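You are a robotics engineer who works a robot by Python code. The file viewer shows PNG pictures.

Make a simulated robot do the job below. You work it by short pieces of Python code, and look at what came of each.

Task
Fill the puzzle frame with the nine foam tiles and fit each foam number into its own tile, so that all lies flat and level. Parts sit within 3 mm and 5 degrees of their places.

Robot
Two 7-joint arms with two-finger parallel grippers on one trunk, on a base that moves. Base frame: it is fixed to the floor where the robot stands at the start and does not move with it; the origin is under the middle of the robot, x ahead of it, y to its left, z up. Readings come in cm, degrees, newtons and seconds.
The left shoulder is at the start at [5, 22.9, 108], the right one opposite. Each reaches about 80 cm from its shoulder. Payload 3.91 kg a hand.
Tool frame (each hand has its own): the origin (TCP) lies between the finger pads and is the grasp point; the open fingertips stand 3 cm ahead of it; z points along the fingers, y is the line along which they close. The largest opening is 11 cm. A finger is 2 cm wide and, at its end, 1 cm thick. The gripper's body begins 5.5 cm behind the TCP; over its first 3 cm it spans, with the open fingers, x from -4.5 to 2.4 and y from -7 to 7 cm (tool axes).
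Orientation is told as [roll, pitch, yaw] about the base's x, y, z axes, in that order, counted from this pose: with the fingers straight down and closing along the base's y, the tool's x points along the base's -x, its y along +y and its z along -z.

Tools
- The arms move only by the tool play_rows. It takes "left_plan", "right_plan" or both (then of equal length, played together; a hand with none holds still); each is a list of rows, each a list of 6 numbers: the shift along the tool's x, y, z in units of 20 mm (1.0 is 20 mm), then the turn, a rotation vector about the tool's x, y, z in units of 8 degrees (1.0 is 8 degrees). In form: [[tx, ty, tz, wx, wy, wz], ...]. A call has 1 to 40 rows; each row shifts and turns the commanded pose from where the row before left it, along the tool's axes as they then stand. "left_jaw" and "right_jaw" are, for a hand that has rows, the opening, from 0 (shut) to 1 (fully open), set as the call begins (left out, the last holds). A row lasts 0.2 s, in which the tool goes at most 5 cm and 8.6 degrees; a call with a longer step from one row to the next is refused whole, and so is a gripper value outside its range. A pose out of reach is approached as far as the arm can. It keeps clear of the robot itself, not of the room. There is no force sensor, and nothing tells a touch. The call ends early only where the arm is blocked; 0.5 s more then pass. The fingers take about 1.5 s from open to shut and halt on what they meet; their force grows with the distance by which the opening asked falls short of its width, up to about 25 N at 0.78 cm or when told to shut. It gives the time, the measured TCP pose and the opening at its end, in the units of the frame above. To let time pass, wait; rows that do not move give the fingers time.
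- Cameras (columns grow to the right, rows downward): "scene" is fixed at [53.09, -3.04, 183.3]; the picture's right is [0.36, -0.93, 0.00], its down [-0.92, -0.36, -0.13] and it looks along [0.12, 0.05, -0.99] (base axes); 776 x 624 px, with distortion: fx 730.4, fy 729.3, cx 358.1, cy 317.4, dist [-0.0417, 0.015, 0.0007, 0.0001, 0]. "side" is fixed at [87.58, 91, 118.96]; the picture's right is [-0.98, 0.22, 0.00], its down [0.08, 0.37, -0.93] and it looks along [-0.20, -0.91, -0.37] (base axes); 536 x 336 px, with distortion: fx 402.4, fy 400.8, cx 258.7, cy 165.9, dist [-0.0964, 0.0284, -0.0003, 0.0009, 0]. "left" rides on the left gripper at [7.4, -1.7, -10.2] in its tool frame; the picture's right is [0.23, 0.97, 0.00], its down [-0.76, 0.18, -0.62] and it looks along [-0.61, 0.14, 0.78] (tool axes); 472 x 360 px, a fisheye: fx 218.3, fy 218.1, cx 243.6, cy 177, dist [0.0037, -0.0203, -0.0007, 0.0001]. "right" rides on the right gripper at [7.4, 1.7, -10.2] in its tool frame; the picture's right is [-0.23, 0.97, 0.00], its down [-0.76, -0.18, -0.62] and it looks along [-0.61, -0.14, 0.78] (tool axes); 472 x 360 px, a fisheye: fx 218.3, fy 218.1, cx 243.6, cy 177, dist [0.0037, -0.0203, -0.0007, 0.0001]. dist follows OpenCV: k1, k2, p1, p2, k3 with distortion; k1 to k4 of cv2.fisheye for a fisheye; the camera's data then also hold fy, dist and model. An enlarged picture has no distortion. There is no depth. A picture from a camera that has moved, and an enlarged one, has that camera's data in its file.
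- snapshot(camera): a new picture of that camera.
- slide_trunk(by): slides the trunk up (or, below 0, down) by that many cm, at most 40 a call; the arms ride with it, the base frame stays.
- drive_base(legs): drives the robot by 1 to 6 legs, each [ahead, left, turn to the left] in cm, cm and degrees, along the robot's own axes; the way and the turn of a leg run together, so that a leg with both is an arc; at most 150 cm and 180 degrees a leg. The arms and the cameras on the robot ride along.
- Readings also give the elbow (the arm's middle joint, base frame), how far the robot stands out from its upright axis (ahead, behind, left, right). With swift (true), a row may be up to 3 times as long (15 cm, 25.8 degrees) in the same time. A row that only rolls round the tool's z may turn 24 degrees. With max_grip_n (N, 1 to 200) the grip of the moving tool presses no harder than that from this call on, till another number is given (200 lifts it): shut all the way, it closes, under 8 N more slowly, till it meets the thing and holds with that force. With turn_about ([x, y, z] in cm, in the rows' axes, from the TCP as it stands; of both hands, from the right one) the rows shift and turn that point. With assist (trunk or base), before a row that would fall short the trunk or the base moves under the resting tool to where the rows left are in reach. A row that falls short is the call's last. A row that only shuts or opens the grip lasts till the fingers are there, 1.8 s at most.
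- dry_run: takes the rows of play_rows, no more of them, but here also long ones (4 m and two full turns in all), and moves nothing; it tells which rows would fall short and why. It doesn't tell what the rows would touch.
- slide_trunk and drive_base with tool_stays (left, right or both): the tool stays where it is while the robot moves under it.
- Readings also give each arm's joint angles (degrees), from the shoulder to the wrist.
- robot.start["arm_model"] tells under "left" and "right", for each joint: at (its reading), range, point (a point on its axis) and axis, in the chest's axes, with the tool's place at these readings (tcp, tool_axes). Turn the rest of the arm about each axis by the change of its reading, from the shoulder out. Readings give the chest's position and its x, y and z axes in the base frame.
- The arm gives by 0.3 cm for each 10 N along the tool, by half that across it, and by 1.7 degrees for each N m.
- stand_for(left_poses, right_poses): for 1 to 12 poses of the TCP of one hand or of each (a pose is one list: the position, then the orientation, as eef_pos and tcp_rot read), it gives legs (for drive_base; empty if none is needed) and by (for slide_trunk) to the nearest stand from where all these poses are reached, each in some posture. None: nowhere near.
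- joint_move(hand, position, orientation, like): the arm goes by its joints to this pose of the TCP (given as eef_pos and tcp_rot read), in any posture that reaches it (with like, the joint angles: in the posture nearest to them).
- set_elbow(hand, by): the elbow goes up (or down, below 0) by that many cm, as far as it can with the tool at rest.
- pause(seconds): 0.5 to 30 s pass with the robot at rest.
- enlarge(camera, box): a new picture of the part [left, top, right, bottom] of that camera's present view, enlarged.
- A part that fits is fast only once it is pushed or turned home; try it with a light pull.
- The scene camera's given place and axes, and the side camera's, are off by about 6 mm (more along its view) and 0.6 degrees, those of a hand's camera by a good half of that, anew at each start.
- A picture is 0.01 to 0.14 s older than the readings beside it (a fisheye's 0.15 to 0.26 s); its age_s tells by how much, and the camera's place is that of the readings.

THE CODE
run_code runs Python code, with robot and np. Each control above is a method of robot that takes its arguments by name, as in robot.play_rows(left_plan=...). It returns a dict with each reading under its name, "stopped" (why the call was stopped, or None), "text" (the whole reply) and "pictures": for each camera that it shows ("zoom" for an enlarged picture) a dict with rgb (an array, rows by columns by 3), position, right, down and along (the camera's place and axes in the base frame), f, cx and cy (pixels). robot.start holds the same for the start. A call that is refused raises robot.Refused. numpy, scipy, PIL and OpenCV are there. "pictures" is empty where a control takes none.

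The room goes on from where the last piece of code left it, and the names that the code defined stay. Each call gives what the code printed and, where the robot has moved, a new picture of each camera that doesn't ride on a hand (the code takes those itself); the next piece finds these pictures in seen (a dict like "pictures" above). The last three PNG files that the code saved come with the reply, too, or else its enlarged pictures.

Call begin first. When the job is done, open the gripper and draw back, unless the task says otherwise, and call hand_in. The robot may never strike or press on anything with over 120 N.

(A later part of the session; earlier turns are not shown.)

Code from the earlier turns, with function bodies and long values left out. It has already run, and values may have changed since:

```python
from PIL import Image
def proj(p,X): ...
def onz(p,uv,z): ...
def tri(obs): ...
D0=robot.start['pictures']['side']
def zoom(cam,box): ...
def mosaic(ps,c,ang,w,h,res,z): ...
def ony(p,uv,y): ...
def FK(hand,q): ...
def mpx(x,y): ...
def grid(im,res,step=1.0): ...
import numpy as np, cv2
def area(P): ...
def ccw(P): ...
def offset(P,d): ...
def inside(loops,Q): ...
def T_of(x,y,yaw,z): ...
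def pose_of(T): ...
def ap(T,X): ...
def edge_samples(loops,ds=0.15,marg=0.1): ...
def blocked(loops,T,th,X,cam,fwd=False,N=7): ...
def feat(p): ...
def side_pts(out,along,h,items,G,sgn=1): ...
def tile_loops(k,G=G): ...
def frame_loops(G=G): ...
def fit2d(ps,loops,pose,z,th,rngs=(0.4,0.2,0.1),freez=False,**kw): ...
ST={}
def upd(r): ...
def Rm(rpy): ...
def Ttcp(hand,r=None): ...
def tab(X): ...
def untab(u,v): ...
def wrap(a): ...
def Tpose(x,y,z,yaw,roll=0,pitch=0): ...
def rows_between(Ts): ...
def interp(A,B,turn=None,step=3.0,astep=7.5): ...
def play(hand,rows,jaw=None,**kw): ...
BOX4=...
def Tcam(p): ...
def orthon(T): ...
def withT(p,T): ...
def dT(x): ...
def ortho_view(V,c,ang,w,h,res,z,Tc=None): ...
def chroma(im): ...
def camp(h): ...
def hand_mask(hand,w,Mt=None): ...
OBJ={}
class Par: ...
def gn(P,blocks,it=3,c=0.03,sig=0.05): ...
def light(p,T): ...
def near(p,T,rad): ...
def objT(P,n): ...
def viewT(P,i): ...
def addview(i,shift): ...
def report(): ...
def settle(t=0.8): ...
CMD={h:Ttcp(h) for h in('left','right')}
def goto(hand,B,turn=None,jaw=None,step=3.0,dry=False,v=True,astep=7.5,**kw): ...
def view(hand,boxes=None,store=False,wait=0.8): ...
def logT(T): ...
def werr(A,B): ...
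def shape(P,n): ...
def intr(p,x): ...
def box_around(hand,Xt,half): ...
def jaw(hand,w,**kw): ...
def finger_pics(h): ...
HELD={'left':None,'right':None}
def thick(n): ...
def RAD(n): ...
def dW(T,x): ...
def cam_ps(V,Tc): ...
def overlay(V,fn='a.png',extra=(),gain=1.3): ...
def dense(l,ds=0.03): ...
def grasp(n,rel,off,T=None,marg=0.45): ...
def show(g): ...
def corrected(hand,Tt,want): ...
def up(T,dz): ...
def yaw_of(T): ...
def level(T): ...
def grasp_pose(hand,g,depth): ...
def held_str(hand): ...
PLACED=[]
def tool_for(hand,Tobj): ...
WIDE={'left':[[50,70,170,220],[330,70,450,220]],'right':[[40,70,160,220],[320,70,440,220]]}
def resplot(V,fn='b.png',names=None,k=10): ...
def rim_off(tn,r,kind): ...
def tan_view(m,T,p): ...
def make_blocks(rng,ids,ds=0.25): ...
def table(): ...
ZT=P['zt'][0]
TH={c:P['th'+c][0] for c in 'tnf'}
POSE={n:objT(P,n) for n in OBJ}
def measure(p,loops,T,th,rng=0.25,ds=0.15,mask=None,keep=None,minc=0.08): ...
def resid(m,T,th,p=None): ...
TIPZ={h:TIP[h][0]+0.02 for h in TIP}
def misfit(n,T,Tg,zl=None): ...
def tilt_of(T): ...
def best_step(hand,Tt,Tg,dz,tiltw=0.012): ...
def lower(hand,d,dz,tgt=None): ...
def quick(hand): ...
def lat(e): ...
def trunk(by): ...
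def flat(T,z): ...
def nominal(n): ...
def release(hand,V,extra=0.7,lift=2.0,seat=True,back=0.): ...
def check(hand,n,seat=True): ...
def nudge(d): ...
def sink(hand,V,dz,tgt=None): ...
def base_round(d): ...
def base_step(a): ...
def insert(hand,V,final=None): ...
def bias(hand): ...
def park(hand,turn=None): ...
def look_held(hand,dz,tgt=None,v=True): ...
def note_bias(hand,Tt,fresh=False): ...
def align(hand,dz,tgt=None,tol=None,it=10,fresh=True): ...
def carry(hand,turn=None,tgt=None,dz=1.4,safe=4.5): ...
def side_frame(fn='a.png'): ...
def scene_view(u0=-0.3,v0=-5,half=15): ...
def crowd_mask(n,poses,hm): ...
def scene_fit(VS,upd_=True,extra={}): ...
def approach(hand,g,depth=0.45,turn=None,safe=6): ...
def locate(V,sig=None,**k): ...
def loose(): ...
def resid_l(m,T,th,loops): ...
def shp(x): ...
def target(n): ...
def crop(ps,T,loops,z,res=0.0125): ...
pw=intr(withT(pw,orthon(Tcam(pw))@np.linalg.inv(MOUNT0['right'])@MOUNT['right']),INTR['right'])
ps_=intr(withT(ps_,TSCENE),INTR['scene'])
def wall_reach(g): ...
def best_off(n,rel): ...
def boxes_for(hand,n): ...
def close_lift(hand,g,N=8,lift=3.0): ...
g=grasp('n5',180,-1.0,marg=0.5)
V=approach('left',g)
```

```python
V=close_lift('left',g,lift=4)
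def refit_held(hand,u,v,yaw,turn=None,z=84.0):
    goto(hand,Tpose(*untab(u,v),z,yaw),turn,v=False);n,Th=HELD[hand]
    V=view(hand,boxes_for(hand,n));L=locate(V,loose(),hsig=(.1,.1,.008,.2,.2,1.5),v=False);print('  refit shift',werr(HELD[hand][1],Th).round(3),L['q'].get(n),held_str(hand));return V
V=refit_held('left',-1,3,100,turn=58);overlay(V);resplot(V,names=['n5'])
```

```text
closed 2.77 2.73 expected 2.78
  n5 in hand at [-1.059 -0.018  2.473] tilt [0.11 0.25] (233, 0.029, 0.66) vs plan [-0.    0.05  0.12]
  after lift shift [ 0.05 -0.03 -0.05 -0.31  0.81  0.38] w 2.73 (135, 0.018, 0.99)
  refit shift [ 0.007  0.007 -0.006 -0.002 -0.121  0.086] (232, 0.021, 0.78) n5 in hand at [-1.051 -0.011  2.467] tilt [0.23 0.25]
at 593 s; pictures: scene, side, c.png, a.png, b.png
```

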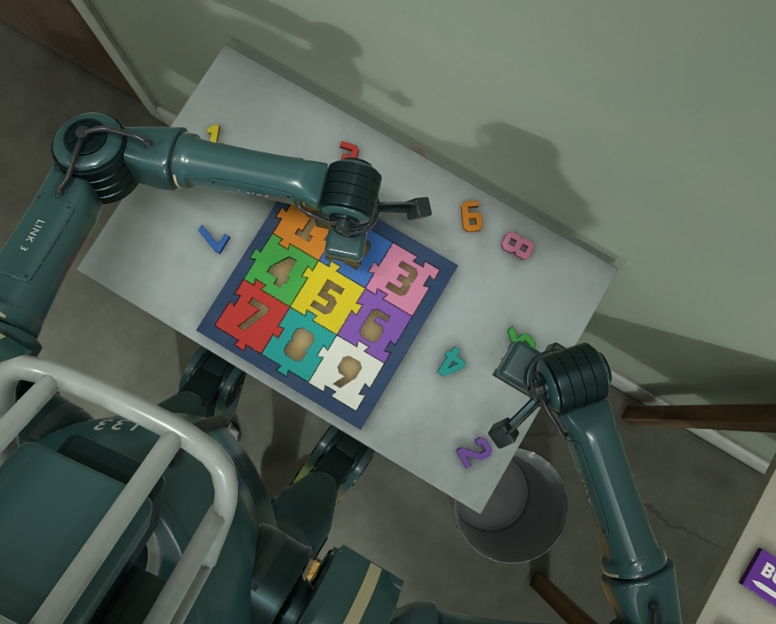

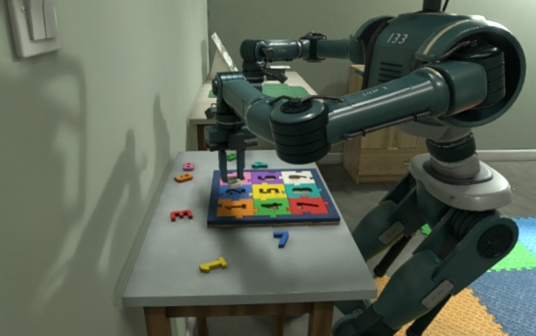

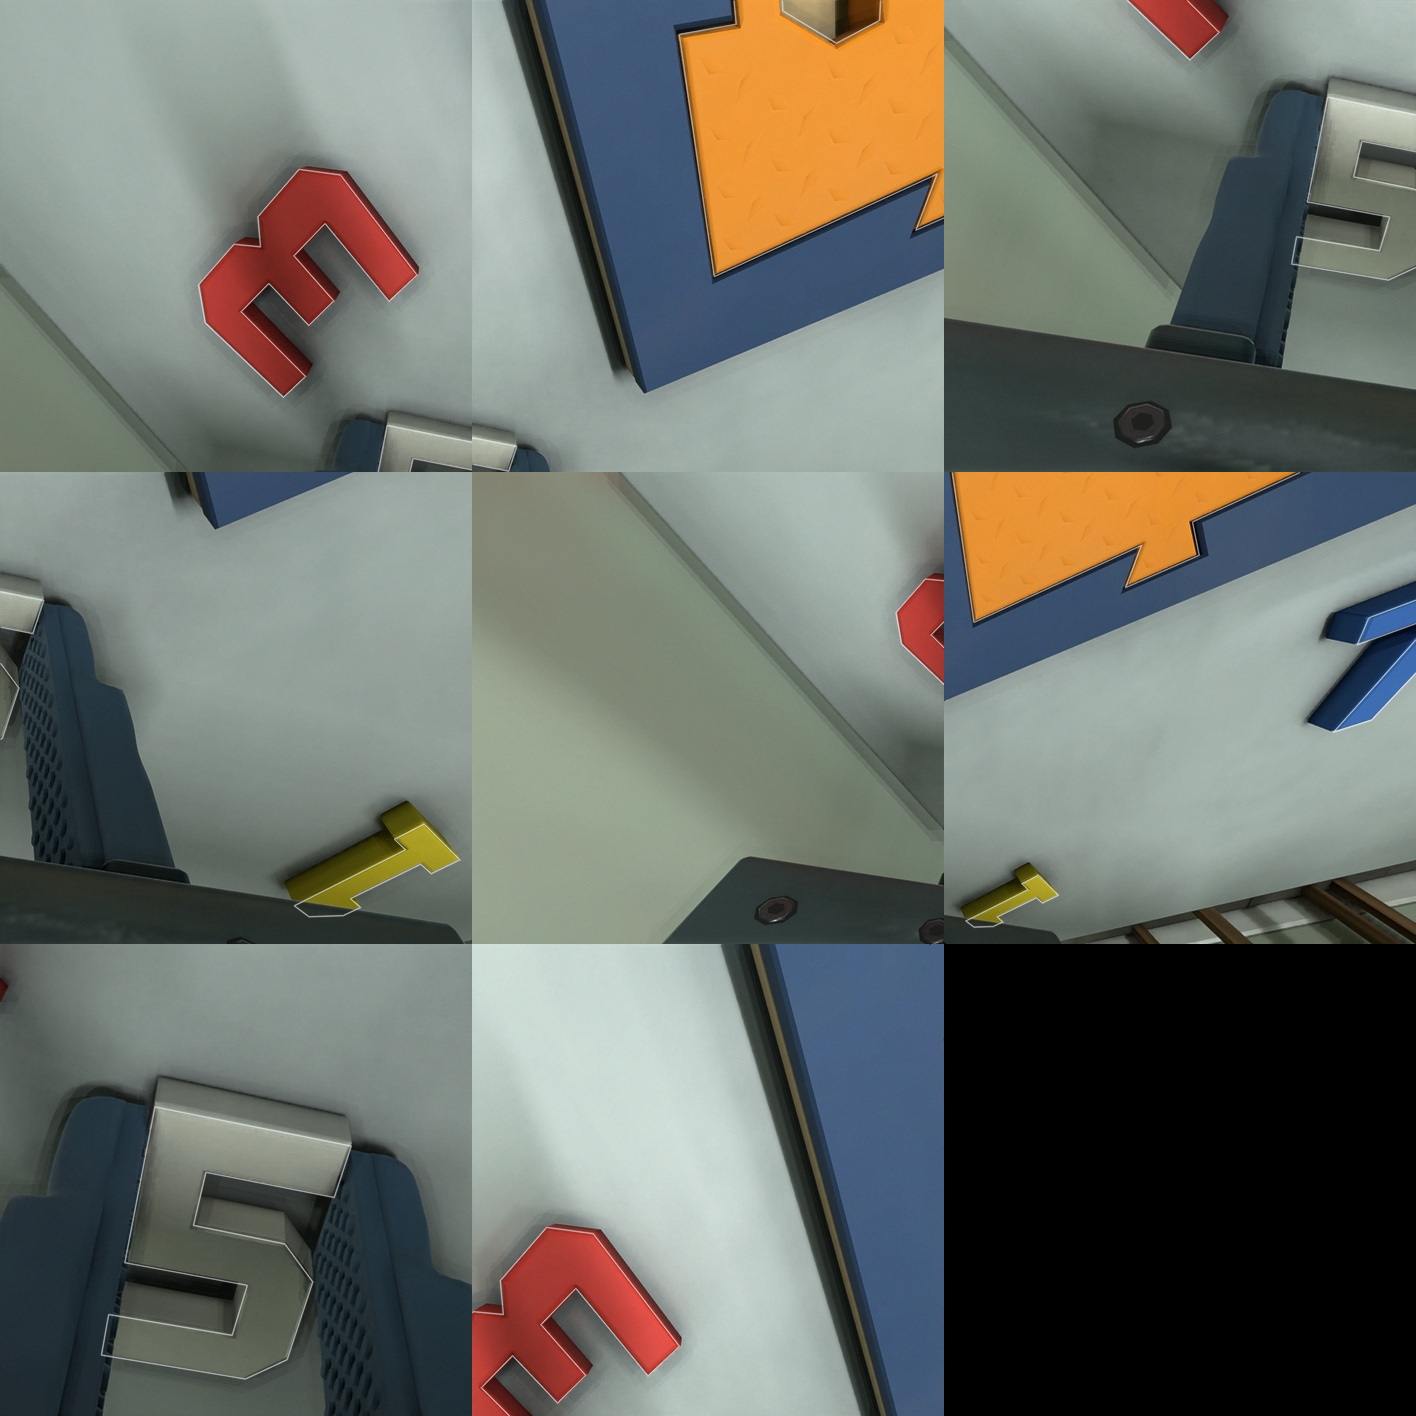

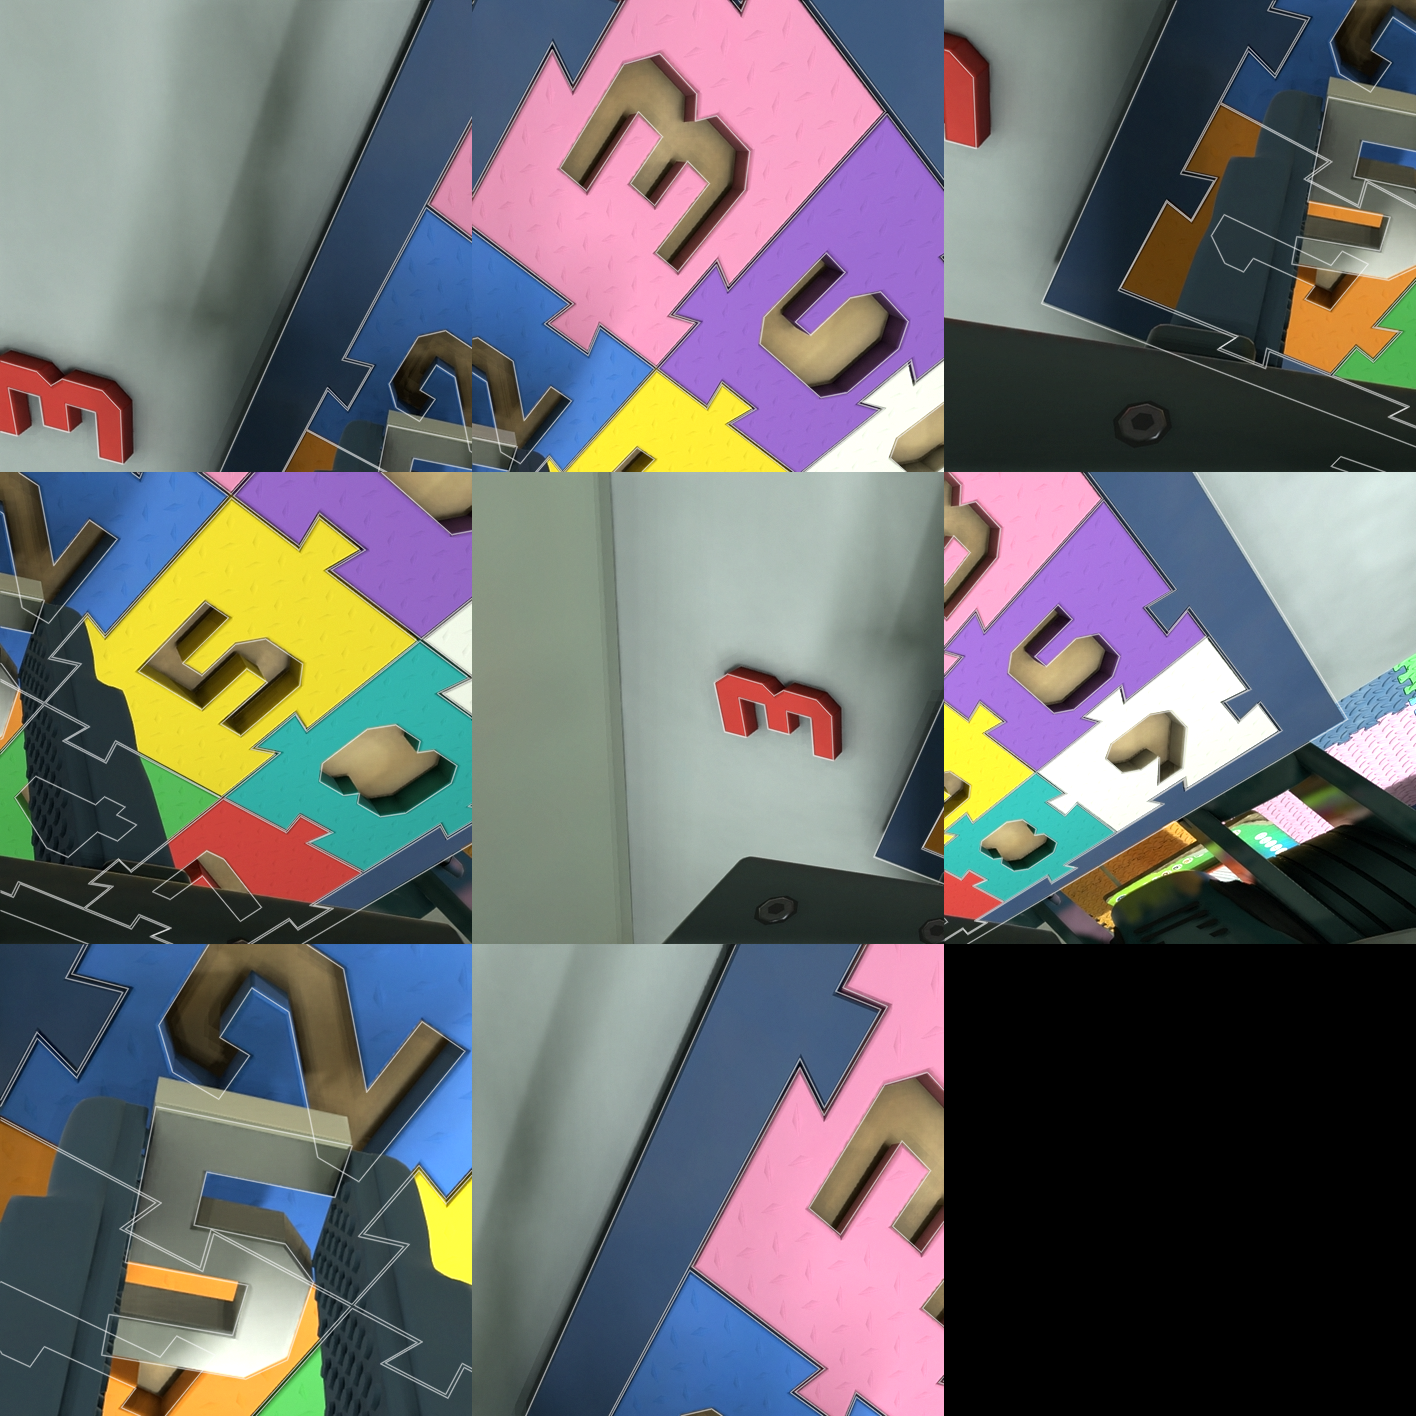

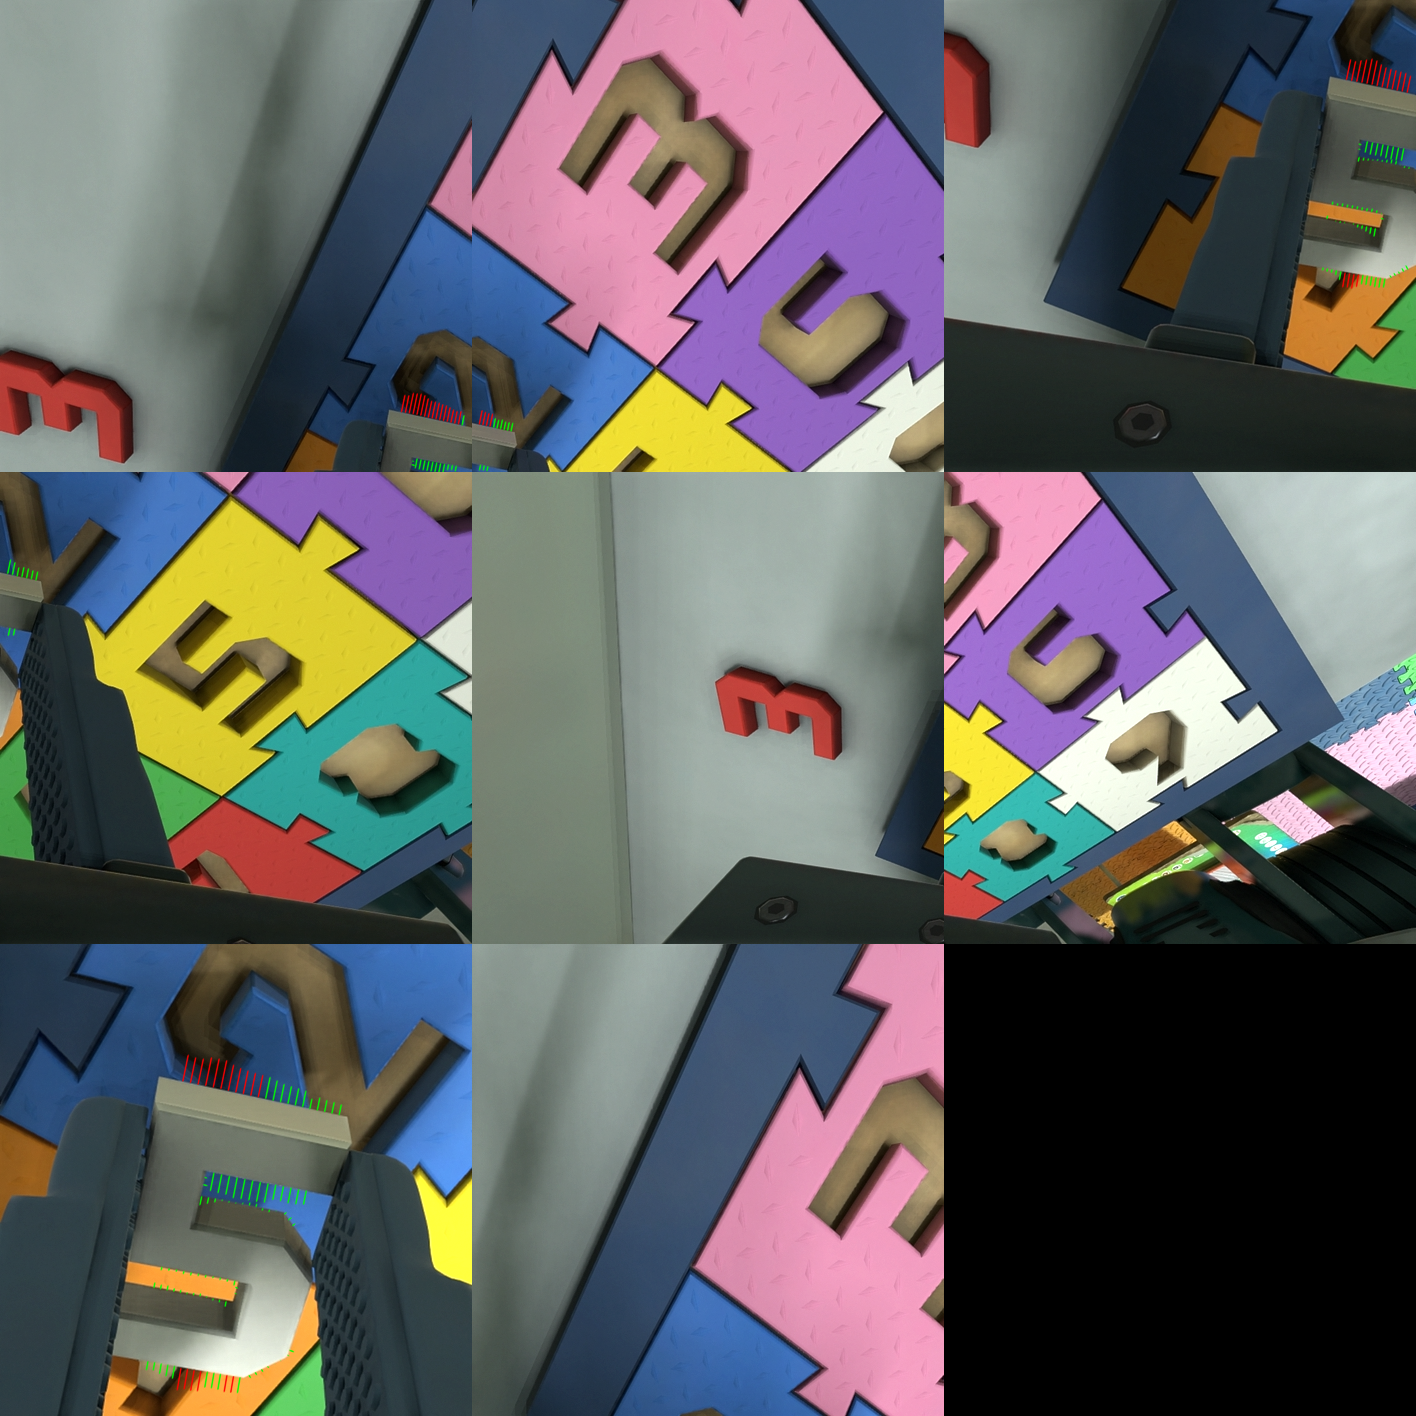

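```python
def big(V,fn='a.png',extra=()):
    L=V['L'];p=cam_ps(V,L['Tc'])[6];im=cv2.resize(cv2.convertScaleAbs(p['rgb'],alpha=1.3),None,fx=2,fy=2,interpolation=cv2.INTER_CUBIC);ov=im.copy()
    for n,T,col,dz in extra:
        l=OBJ[n]['loops'][-1];cv2.polylines(ov,[np.int32((proj(p,ap(T,np.c_[l,np.full(len(l),dz)]))*2+0.5)*16)],True,col,1,cv2.LINE_AA,4)
    Image.fromarray(np.hstack([im,cv2.addWeighted(ov,.7,im,.3,0)])).save(fn)
def bigheld(V,hand,fn='a.png'):
    n=HELD[hand][0];t='t'+n[1];big(V,fn,[(n,V['L']['poses'][n],(255,0,0),-0.05),(t,POSE[t],(0,255,255),-0.05)])
V=carry('left',turn=70,dz=1.3);bigheld(V,'left')
```

```text
left [67.43, 6.8, 85.16] [0.5, -0.5, 170.4] w 2.73 err [ 0.18 -0.01  0.26] q [71.6, 15.6, -79.2, 104.1, -105.4, 99.2, 85.3]
 cam [-0.04  0.1  -0.03  0.08  0.11  0.1 ] {'t1': (76, 0.006, 1.0), 't2': (219, 0.006, 1.0), 'n2': (22, 0.009, 1.0), 't3': (194, 0.007, 0.94), 't4': (169, 0.008, 0.86), 'n4': (23, 0.006, 0.83), 't5': (52, 0.007, 1.0), 't6': (107, 0.009, 0.95), 't7': (75, 0.004, 0.92), 'n7': (99, 0.006, 1.0), 't8': (18, 0.006, 0.94), 'n9': (36, 0.004, 1.0), 'f': (263, 0.006, 0.99), 'n5': (231, 0.018, 0.99)}
 dz 1.30 misfit 0.056 err [ 0.011 -0.007  0.468  0.401 -1.298 -0.559] SLIP [ 0.13 -0.03 -0.22  0.51  1.54  0.65] q [-0.11 -0.01  0.14]
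   arm [ 0.2 -0.  -0.5 -0.   1.5  0.5]
 dz 1.30 misfit 0.287 err [ 0.267  0.069  0.016 -0.045 -0.076  0.24 ] shift [-0.03  0.    0.    0.54  0.06  0.16] q [0.04 0.   0.03]
   arm [-0.4  0.   0.   0.   0.   0. ]
 dz 1.30 misfit 0.075 err [-0.03  -0.056  0.034 -0.061 -0.064  0.235] shift [-0.02 -0.   -0.    0.47  0.01  0.14] q [0.08 0.02 0.02]
   arm [-0.1  0.   0.   0.   0.   0. ]
 dz 1.30 misfit 0.094 err [-0.047 -0.092  0.165  0.211 -0.986 -0.014] SLIP [ 0.07 -0.02 -0.14  0.41  0.87  0.26] q [-0.   -0.01 -0.  ]
   arm [ 0.2  0.1 -0.2 -0.   1.   0. ]
 dz 1.30 misfit 0.120 err [ 0.1    0.067  0.093 -0.249 -0.027 -0.036] shift [ 0.02 -0.   -0.07  0.31  0.13 -0.06] q [-0.02 -0.01  0.12]
   arm [-0.1  0.2 -0.1  0.   0.   0. ]
 dz 1.30 misfit 0.200 err [-0.019  0.202  0.081 -0.21  -0.141 -0.012] shift [ 0.03 -0.   -0.07  0.55  0.21 -0.08] q [ 0.04 -0.02  0.09]
   arm [ 0.  -0.1 -0.1  0.   0.   0. ]
 dz 1.30 misfit 0.196 err [-0.017  0.194  0.082  0.003 -0.052 -0.019] shift [ 0.03 -0.   -0.07  0.56  0.25 -0.08] q [-0.03  0.08  0.1 ]
   arm [ 0.  -0.1 -0.1  0.   0.   0. ]
 dz 1.30 misfit 0.195 err [-0.016  0.193  0.082  0.01  -0.056 -0.024] shift [ 0.03 -0.   -0.07  0.56  0.25 -0.08] q [-0.04  0.09  0.1 ]
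   arm [ 0.  -0.1 -0.1  0.   0.   0. ]
 dz 1.30 misfit 0.102 err [ 0.053  0.085 -0.074  0.035 -0.096 -0.018] shift [-0.08  0.02 -0.12  0.14 -1.83 -0.48] q [ 0.03 -0.02 -0.05]
   arm [ 0.  -0.1  0.1  0.   0.   0. ]
 dz 1.30 misfit 0.136 err [-0.011 -0.114 -0.008  0.705  3.083  0.342] SLIP [-0.14  0.03 -0.08  0.35 -3.22 -0.45] q [ 0.04 -0.09 -0.12]
at 610 s; pictures: scene, side, a.png
```

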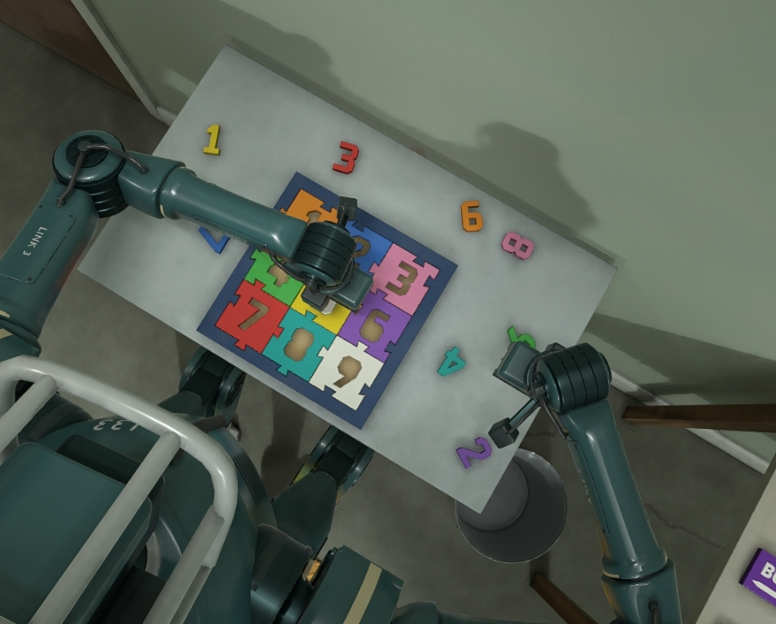

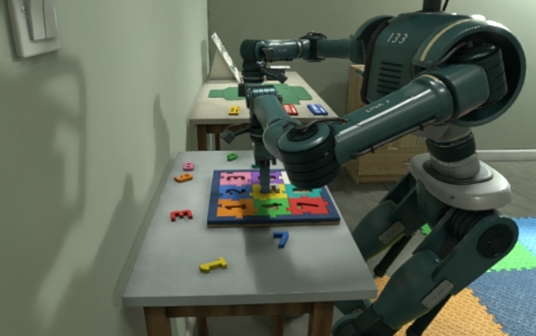

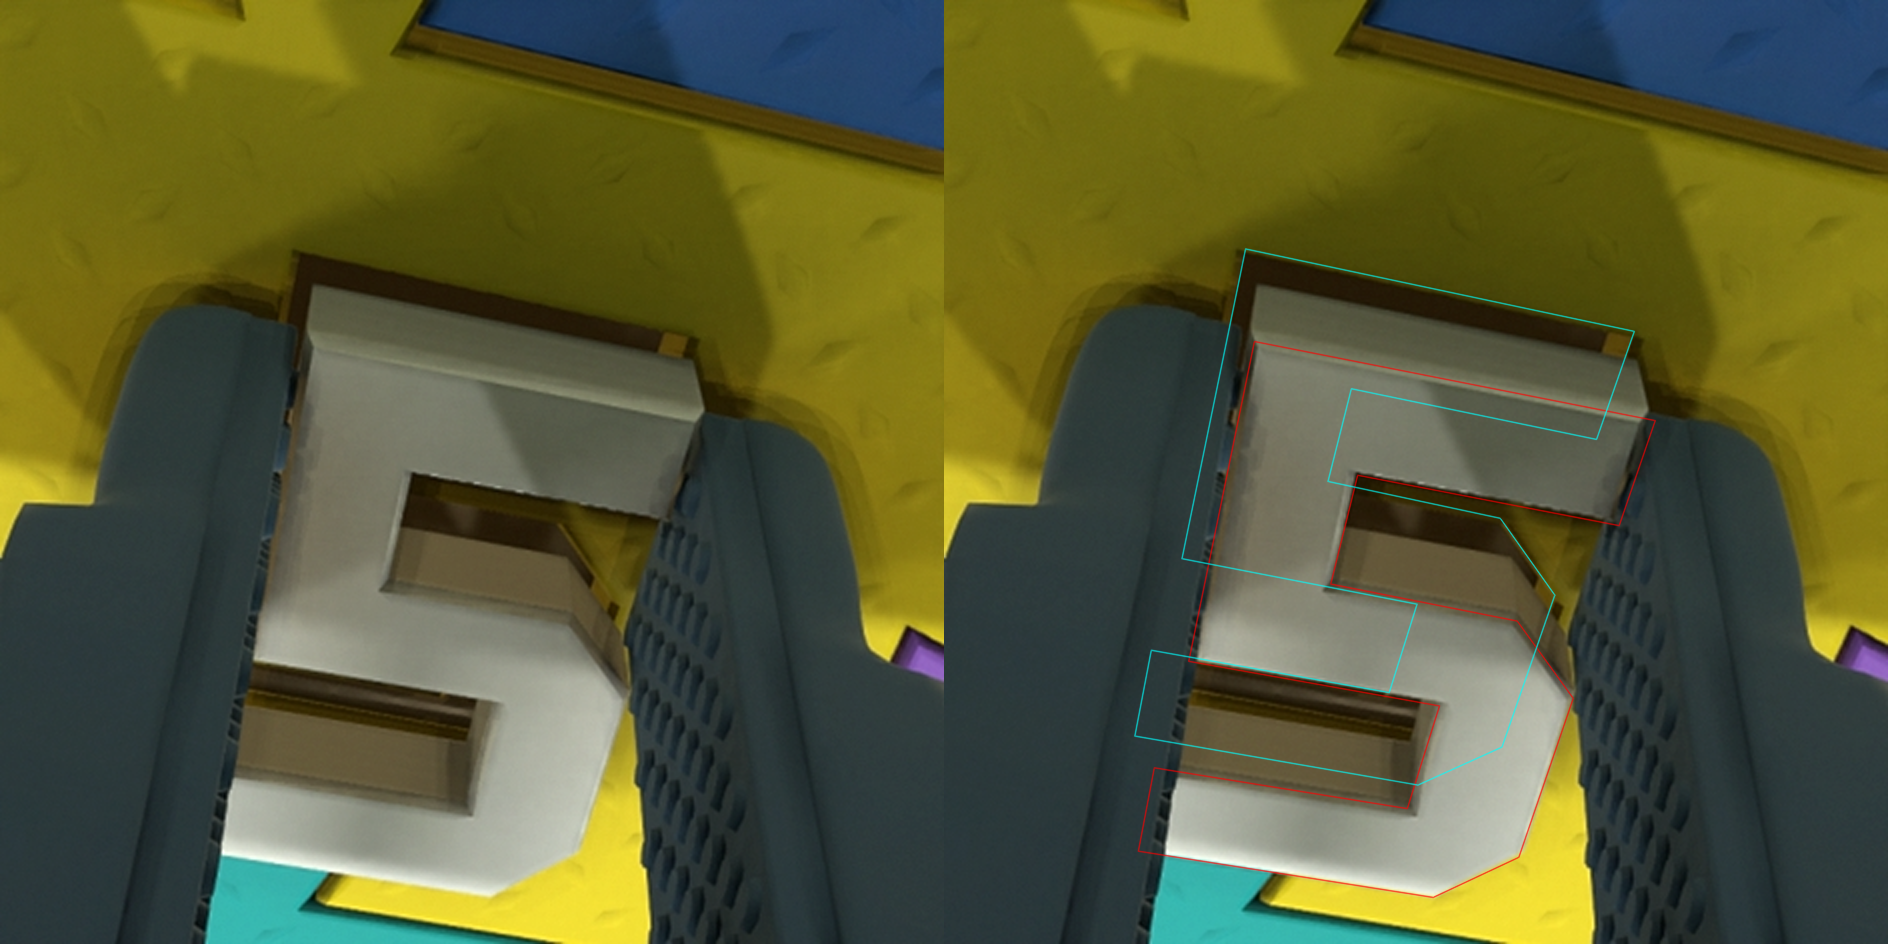

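```python
trunk(1.0)
OBJ['n5']['loops']=[offset(OBJ['n5']['loops'][0],0.022)]
Th0=np.linalg.inv(g['Tg']).copy();Th0[:3,3]=[-1.051,-0.011,2.467];print(HELD['left'][1]);HELD['left']=('n5',Th0.copy())
V=refit_held('left',-1,3,100,turn=-70)
for hs in((.1,.1,.008,.2,.2,1.5),(.1,.1,.008,3,3,1.5),(.2,.2,.1,3,3,1.5)):
    HELD['left']=('n5',Th0.copy());L=locate(V,loose(),hsig=hs,v=False);print(werr(HELD['left'][1],Th0).round(3),L['q']['n5'])
HELD['left']=('n5',Th0.copy());L=locate(V,loose(),hsig=[1e-4]*6,v=False);big(V,'a.png',[('n5',L['poses']['n5'],(255,0,0),-0.05)]);resplot(V,names=['n5'])
c=proj(D0,np.array(ST['left_eef_pos'])-[0,0,3])[0];z=zoom('side',[c[0]-45,c[1]-28,c[0]+45,c[1]+28]);Image.fromarray(z['rgb']).resize((1072,664),Image.BICUBIC).save('c.png')
```

```text
[[-0.012  1.     0.018 -0.987]
 [ 1.     0.012  0.026 -0.02 ]
 [ 0.026  0.019 -0.999  2.03 ]
 [ 0.     0.     0.     1.   ]]
  refit shift [-0.152  0.041 -0.006  0.021 -0.332 -1.852] (204, 0.052, 0.41) n5 in hand at [-1.203  0.03   2.461] tilt [0.33 0.02]
[-0.152  0.041 -0.006  0.021 -0.332 -1.852] (204, 0.052, 0.41)
[-0.145  0.025 -0.006 -0.672 -5.428 -0.652] (223, 0.02, 0.78)
[-0.027 -0.002 -0.216 -0.23  -3.789 -0.149] (219, 0.013, 0.91)
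at 614 s; pictures: scene, side, a.png, b.png, c.png
```

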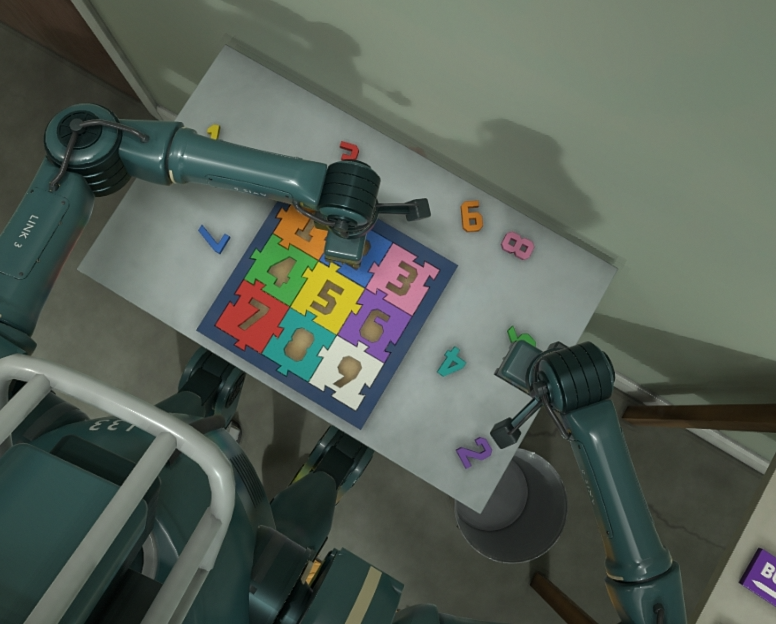

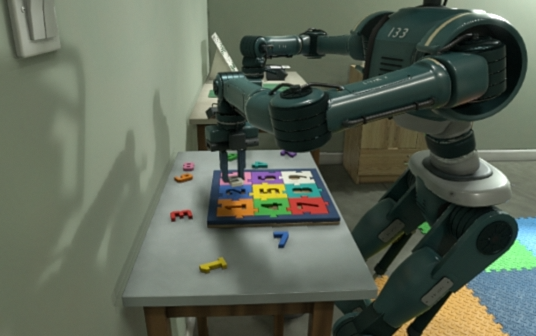

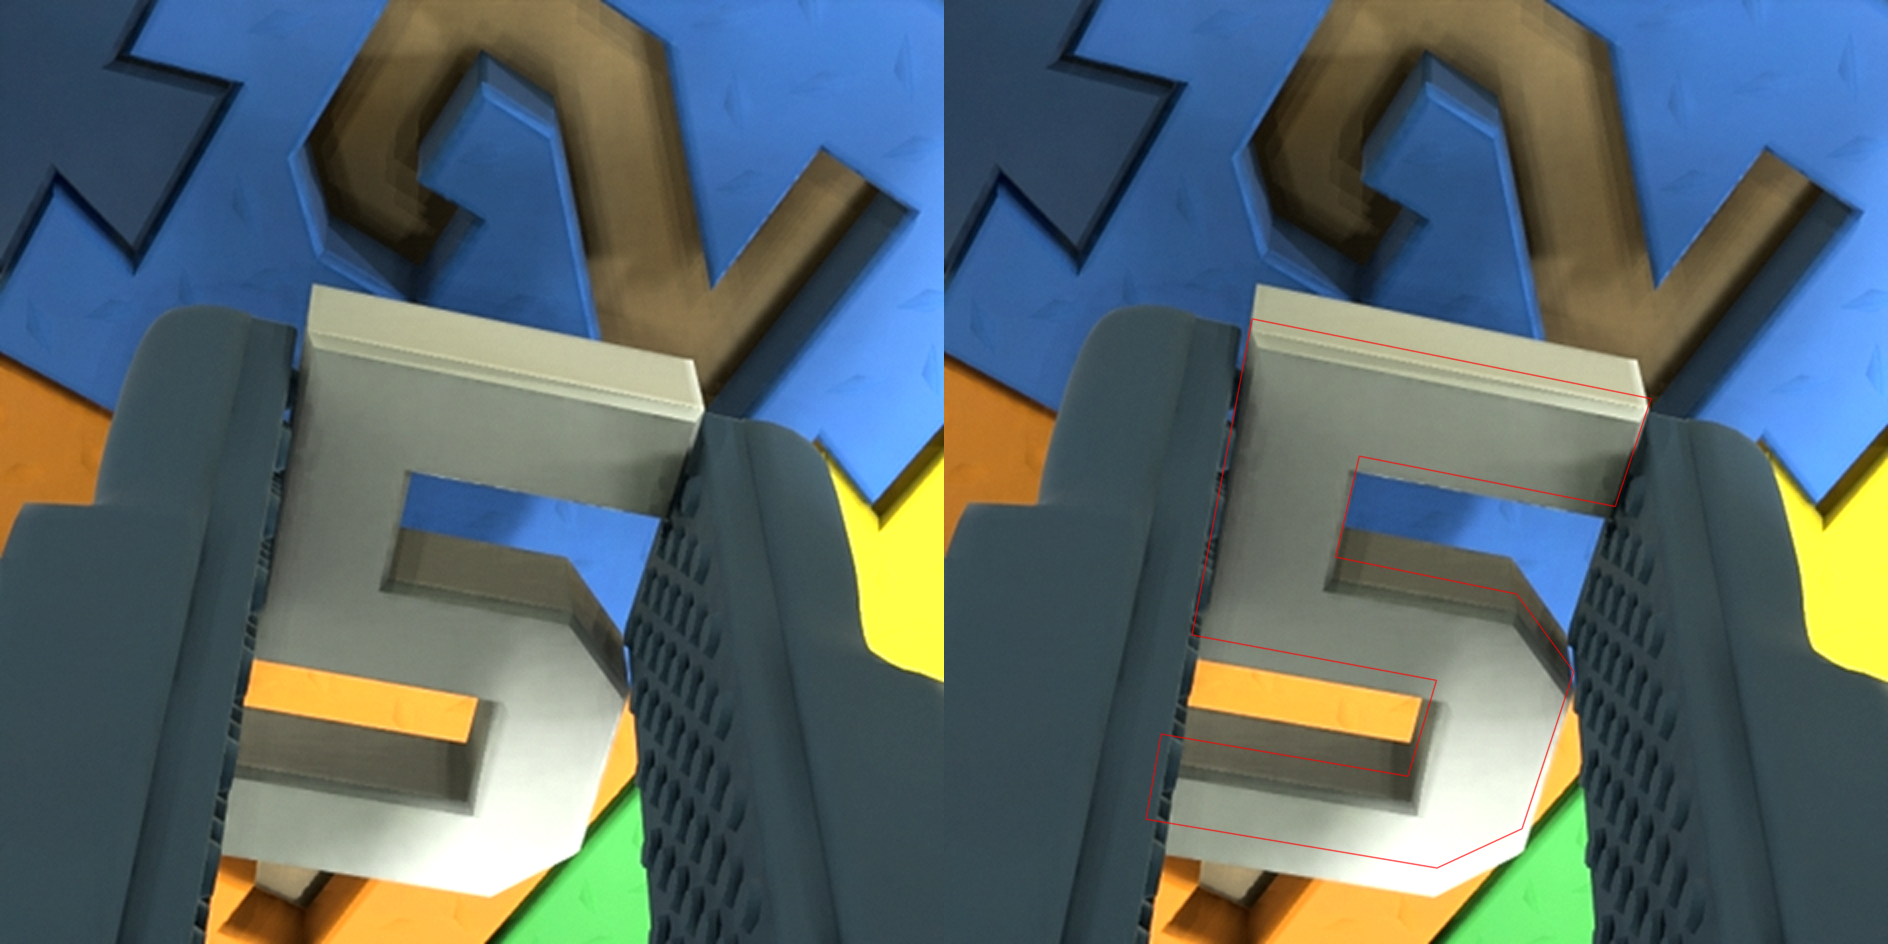

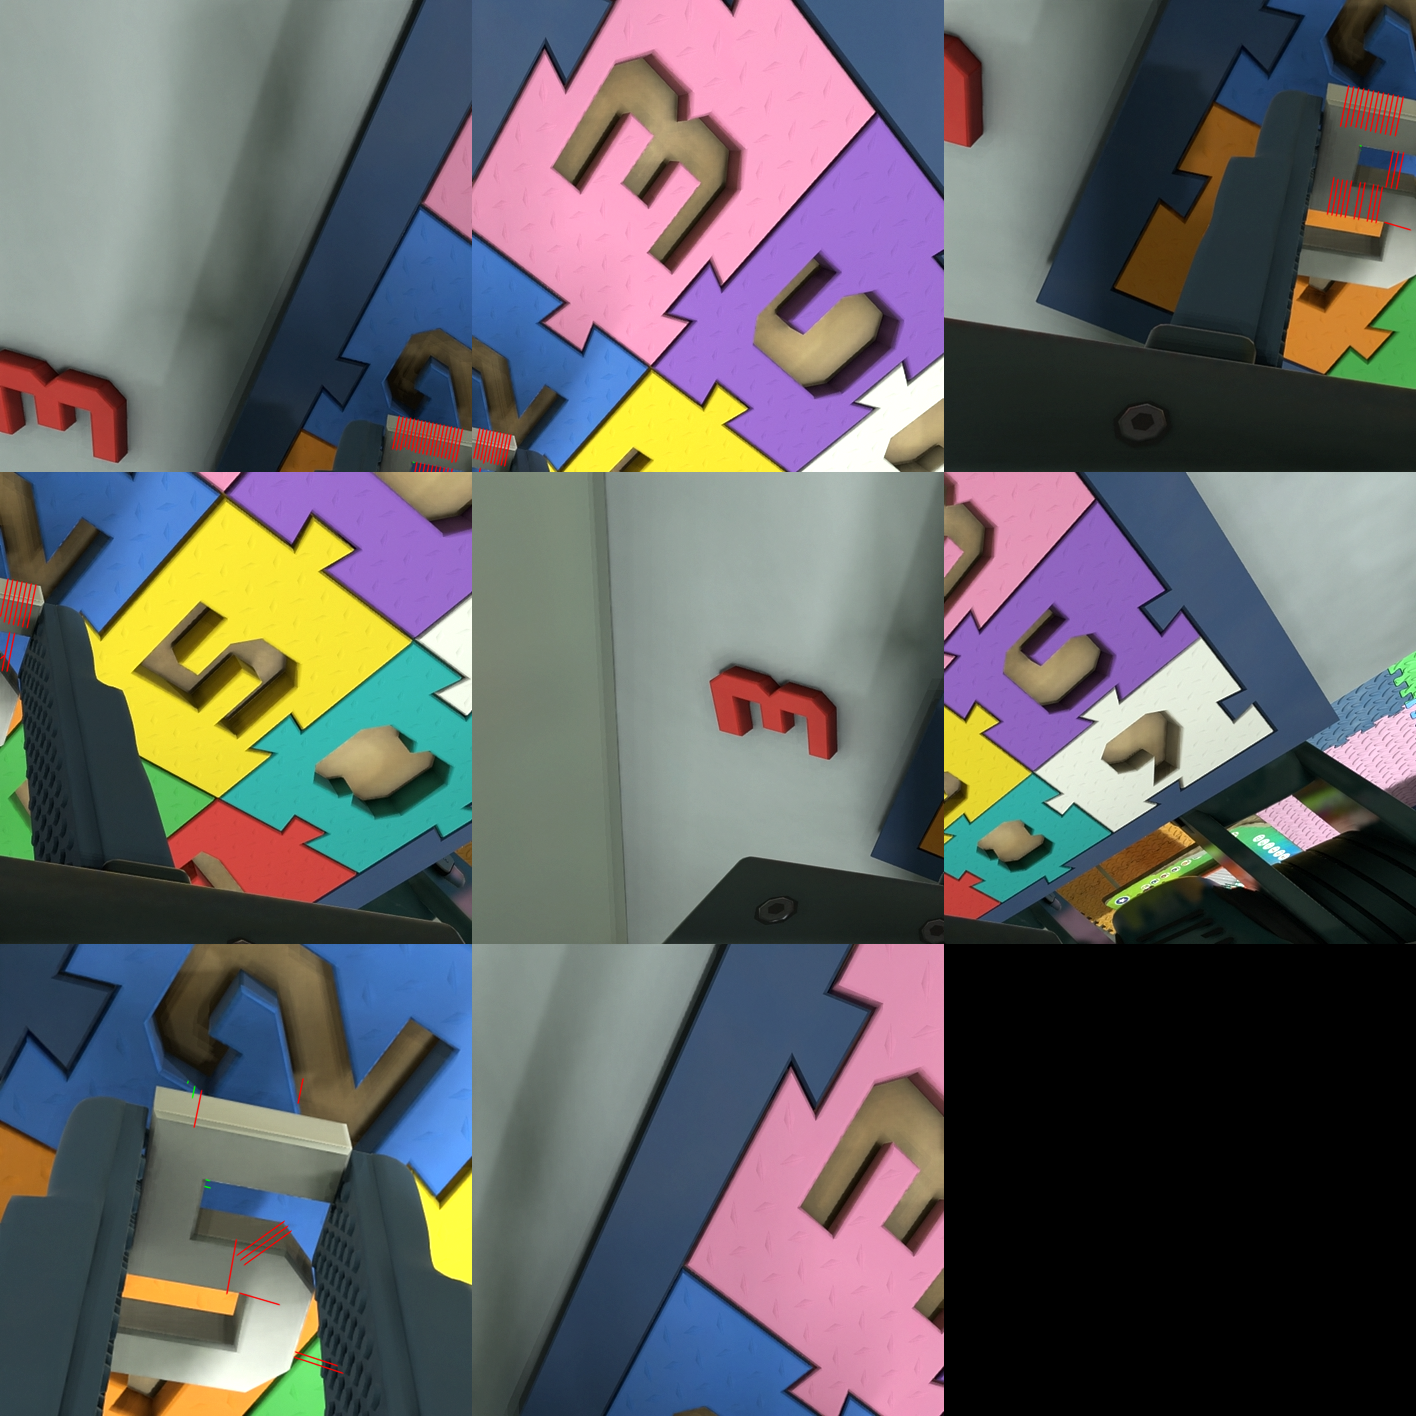

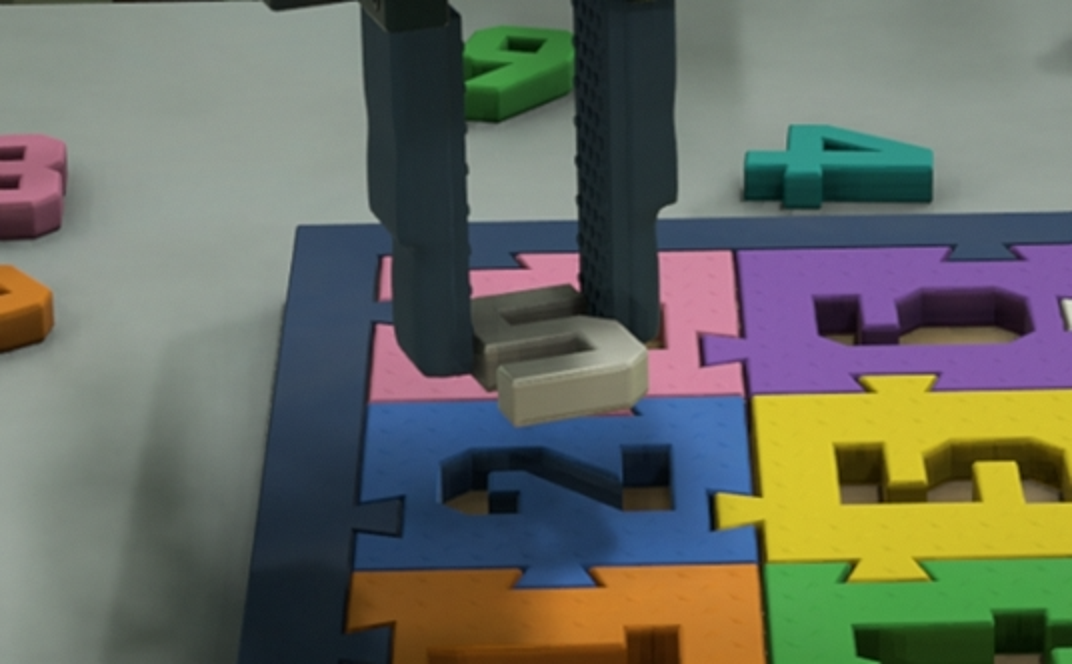

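```python
HELD['left']=('n5',Th0.copy());L=locate(V,loose(),hsig=(.2,.2,.1,3,3,1.5),v=False);print(held_str('left'))
goto('left',Tpose(*untab(-20,4),84,100),v=False)
goto('left',dW(Tpose(*untab(-20,4),80.5,100),-bias('left')),v=False,step=1)
V=view('left',boxes_for('left','n'));L=locate(V,loose(),hsig=[1e-3]*6,v=False);note_bias('left',L['Tt'],True)
l=OBJ['n5']['loops'][0];low=ap(L['poses']['n5'],np.c_[l,np.full(len(l),-1.0)])[:,2].min();print('lowest',low,'table',ZT-TH['t'])
trunk(-(low-(ZT-TH['t'])-0.08));V['L']['poses']['n5']=L['poses']['n5']
V=release('left',V,seat=False,back=low-(ZT-TH['t'])-0.08,lift=3)
def look_held(hand,dz,tgt=None,v=True):
    n,Th=HELD[hand];V=view(hand,boxes_for(hand,n));L=locate(V,loose(),hsig=(.1,.1,.01,1.5,1.5,1.5),v=v)
    s=werr(HELD[hand][1],Th);slip=abs(s[:3]).max()>0.07 or abs(s[3:]).max()>2.0
    HELD[hand]=(n,Th);L['poses'][n]=L['Tt']@Th
    Tg=tgt if tgt is not None else target(n);e=werr(L['poses'][n],up(Tg,dz));V['m']=misfit(n,L['poses'][n],Tg);V['slip']=slip
    print(' dz %.2f misfit %.3f err'%(dz,V['m']),e.round(3),'SLIP?' if slip else 'shift',s.round(2),L['q'].get(n));return V,L,e
def insert(hand,V,final=None):
    n=HELD[hand][0];grip=TIPZ[hand]-HELD[hand][1][2,3];final=final or grip+0.1;tot=0
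    for dz in(0.8,final):
        V=sink(hand,V,dz);tot+=V['by']
        if V['e'][2]>0.1 or V['slip']:
            print('CAUGHT?');V['ok']=False;V['back']=-tot;return V
    V['ok']=True;V['back']=-tot;return V
g=grasp('n5',90,0.0,marg=0.5);show(g)
V=approach('left',g,turn=-90);big(V,'a.png',[('n5',POSE['n5'],(255,0,0),-0.05)])
```

```text
n5 in hand at [-1.078 -0.013  2.251] tilt [ 3.79 -0.24]
lowest 76.92909073000025 table 75.98016090205016
 cam [-0.06  0.11 -0.07 -0.07  0.05 -0.02] {'t1': (76, 0.008, 0.68), 'n1': (26, 0.006, 1.0), 't4': (59, 0.008, 0.92), 'n5': (434, 0.01, 0.9), 't7': (31, 0.015, 1.0), 'n7': (166, 0.011, 1.0), 'f': (321, 0.002, 1.0)}
n5 lies at [ 78.89   26.092 -79.403  77.075]
n5 rel 90 w 4.62 overlap [-0.94  0.37] safe 0.0 room {} hand yaw 10.6 at [-21.042   3.716]
left [78.85, 26.23, 85.67] [0.1, 0.4, 10.4] w 5.68 err [-0.02  0.1   0.17] q [79.5, 46.5, -85.8, 101.2, -97.5, 88.2, -105.7]
 hover err [0.07 0.06 0.02 0.02 0.31 0.01] w 5.68 (468, 0.009, 0.88)
 grip err [-0.04 -0.09 -0.07  0.04  0.33  0.11] (407, 0.011, 0.89)
at 631 s; pictures: scene, side, a.png
```

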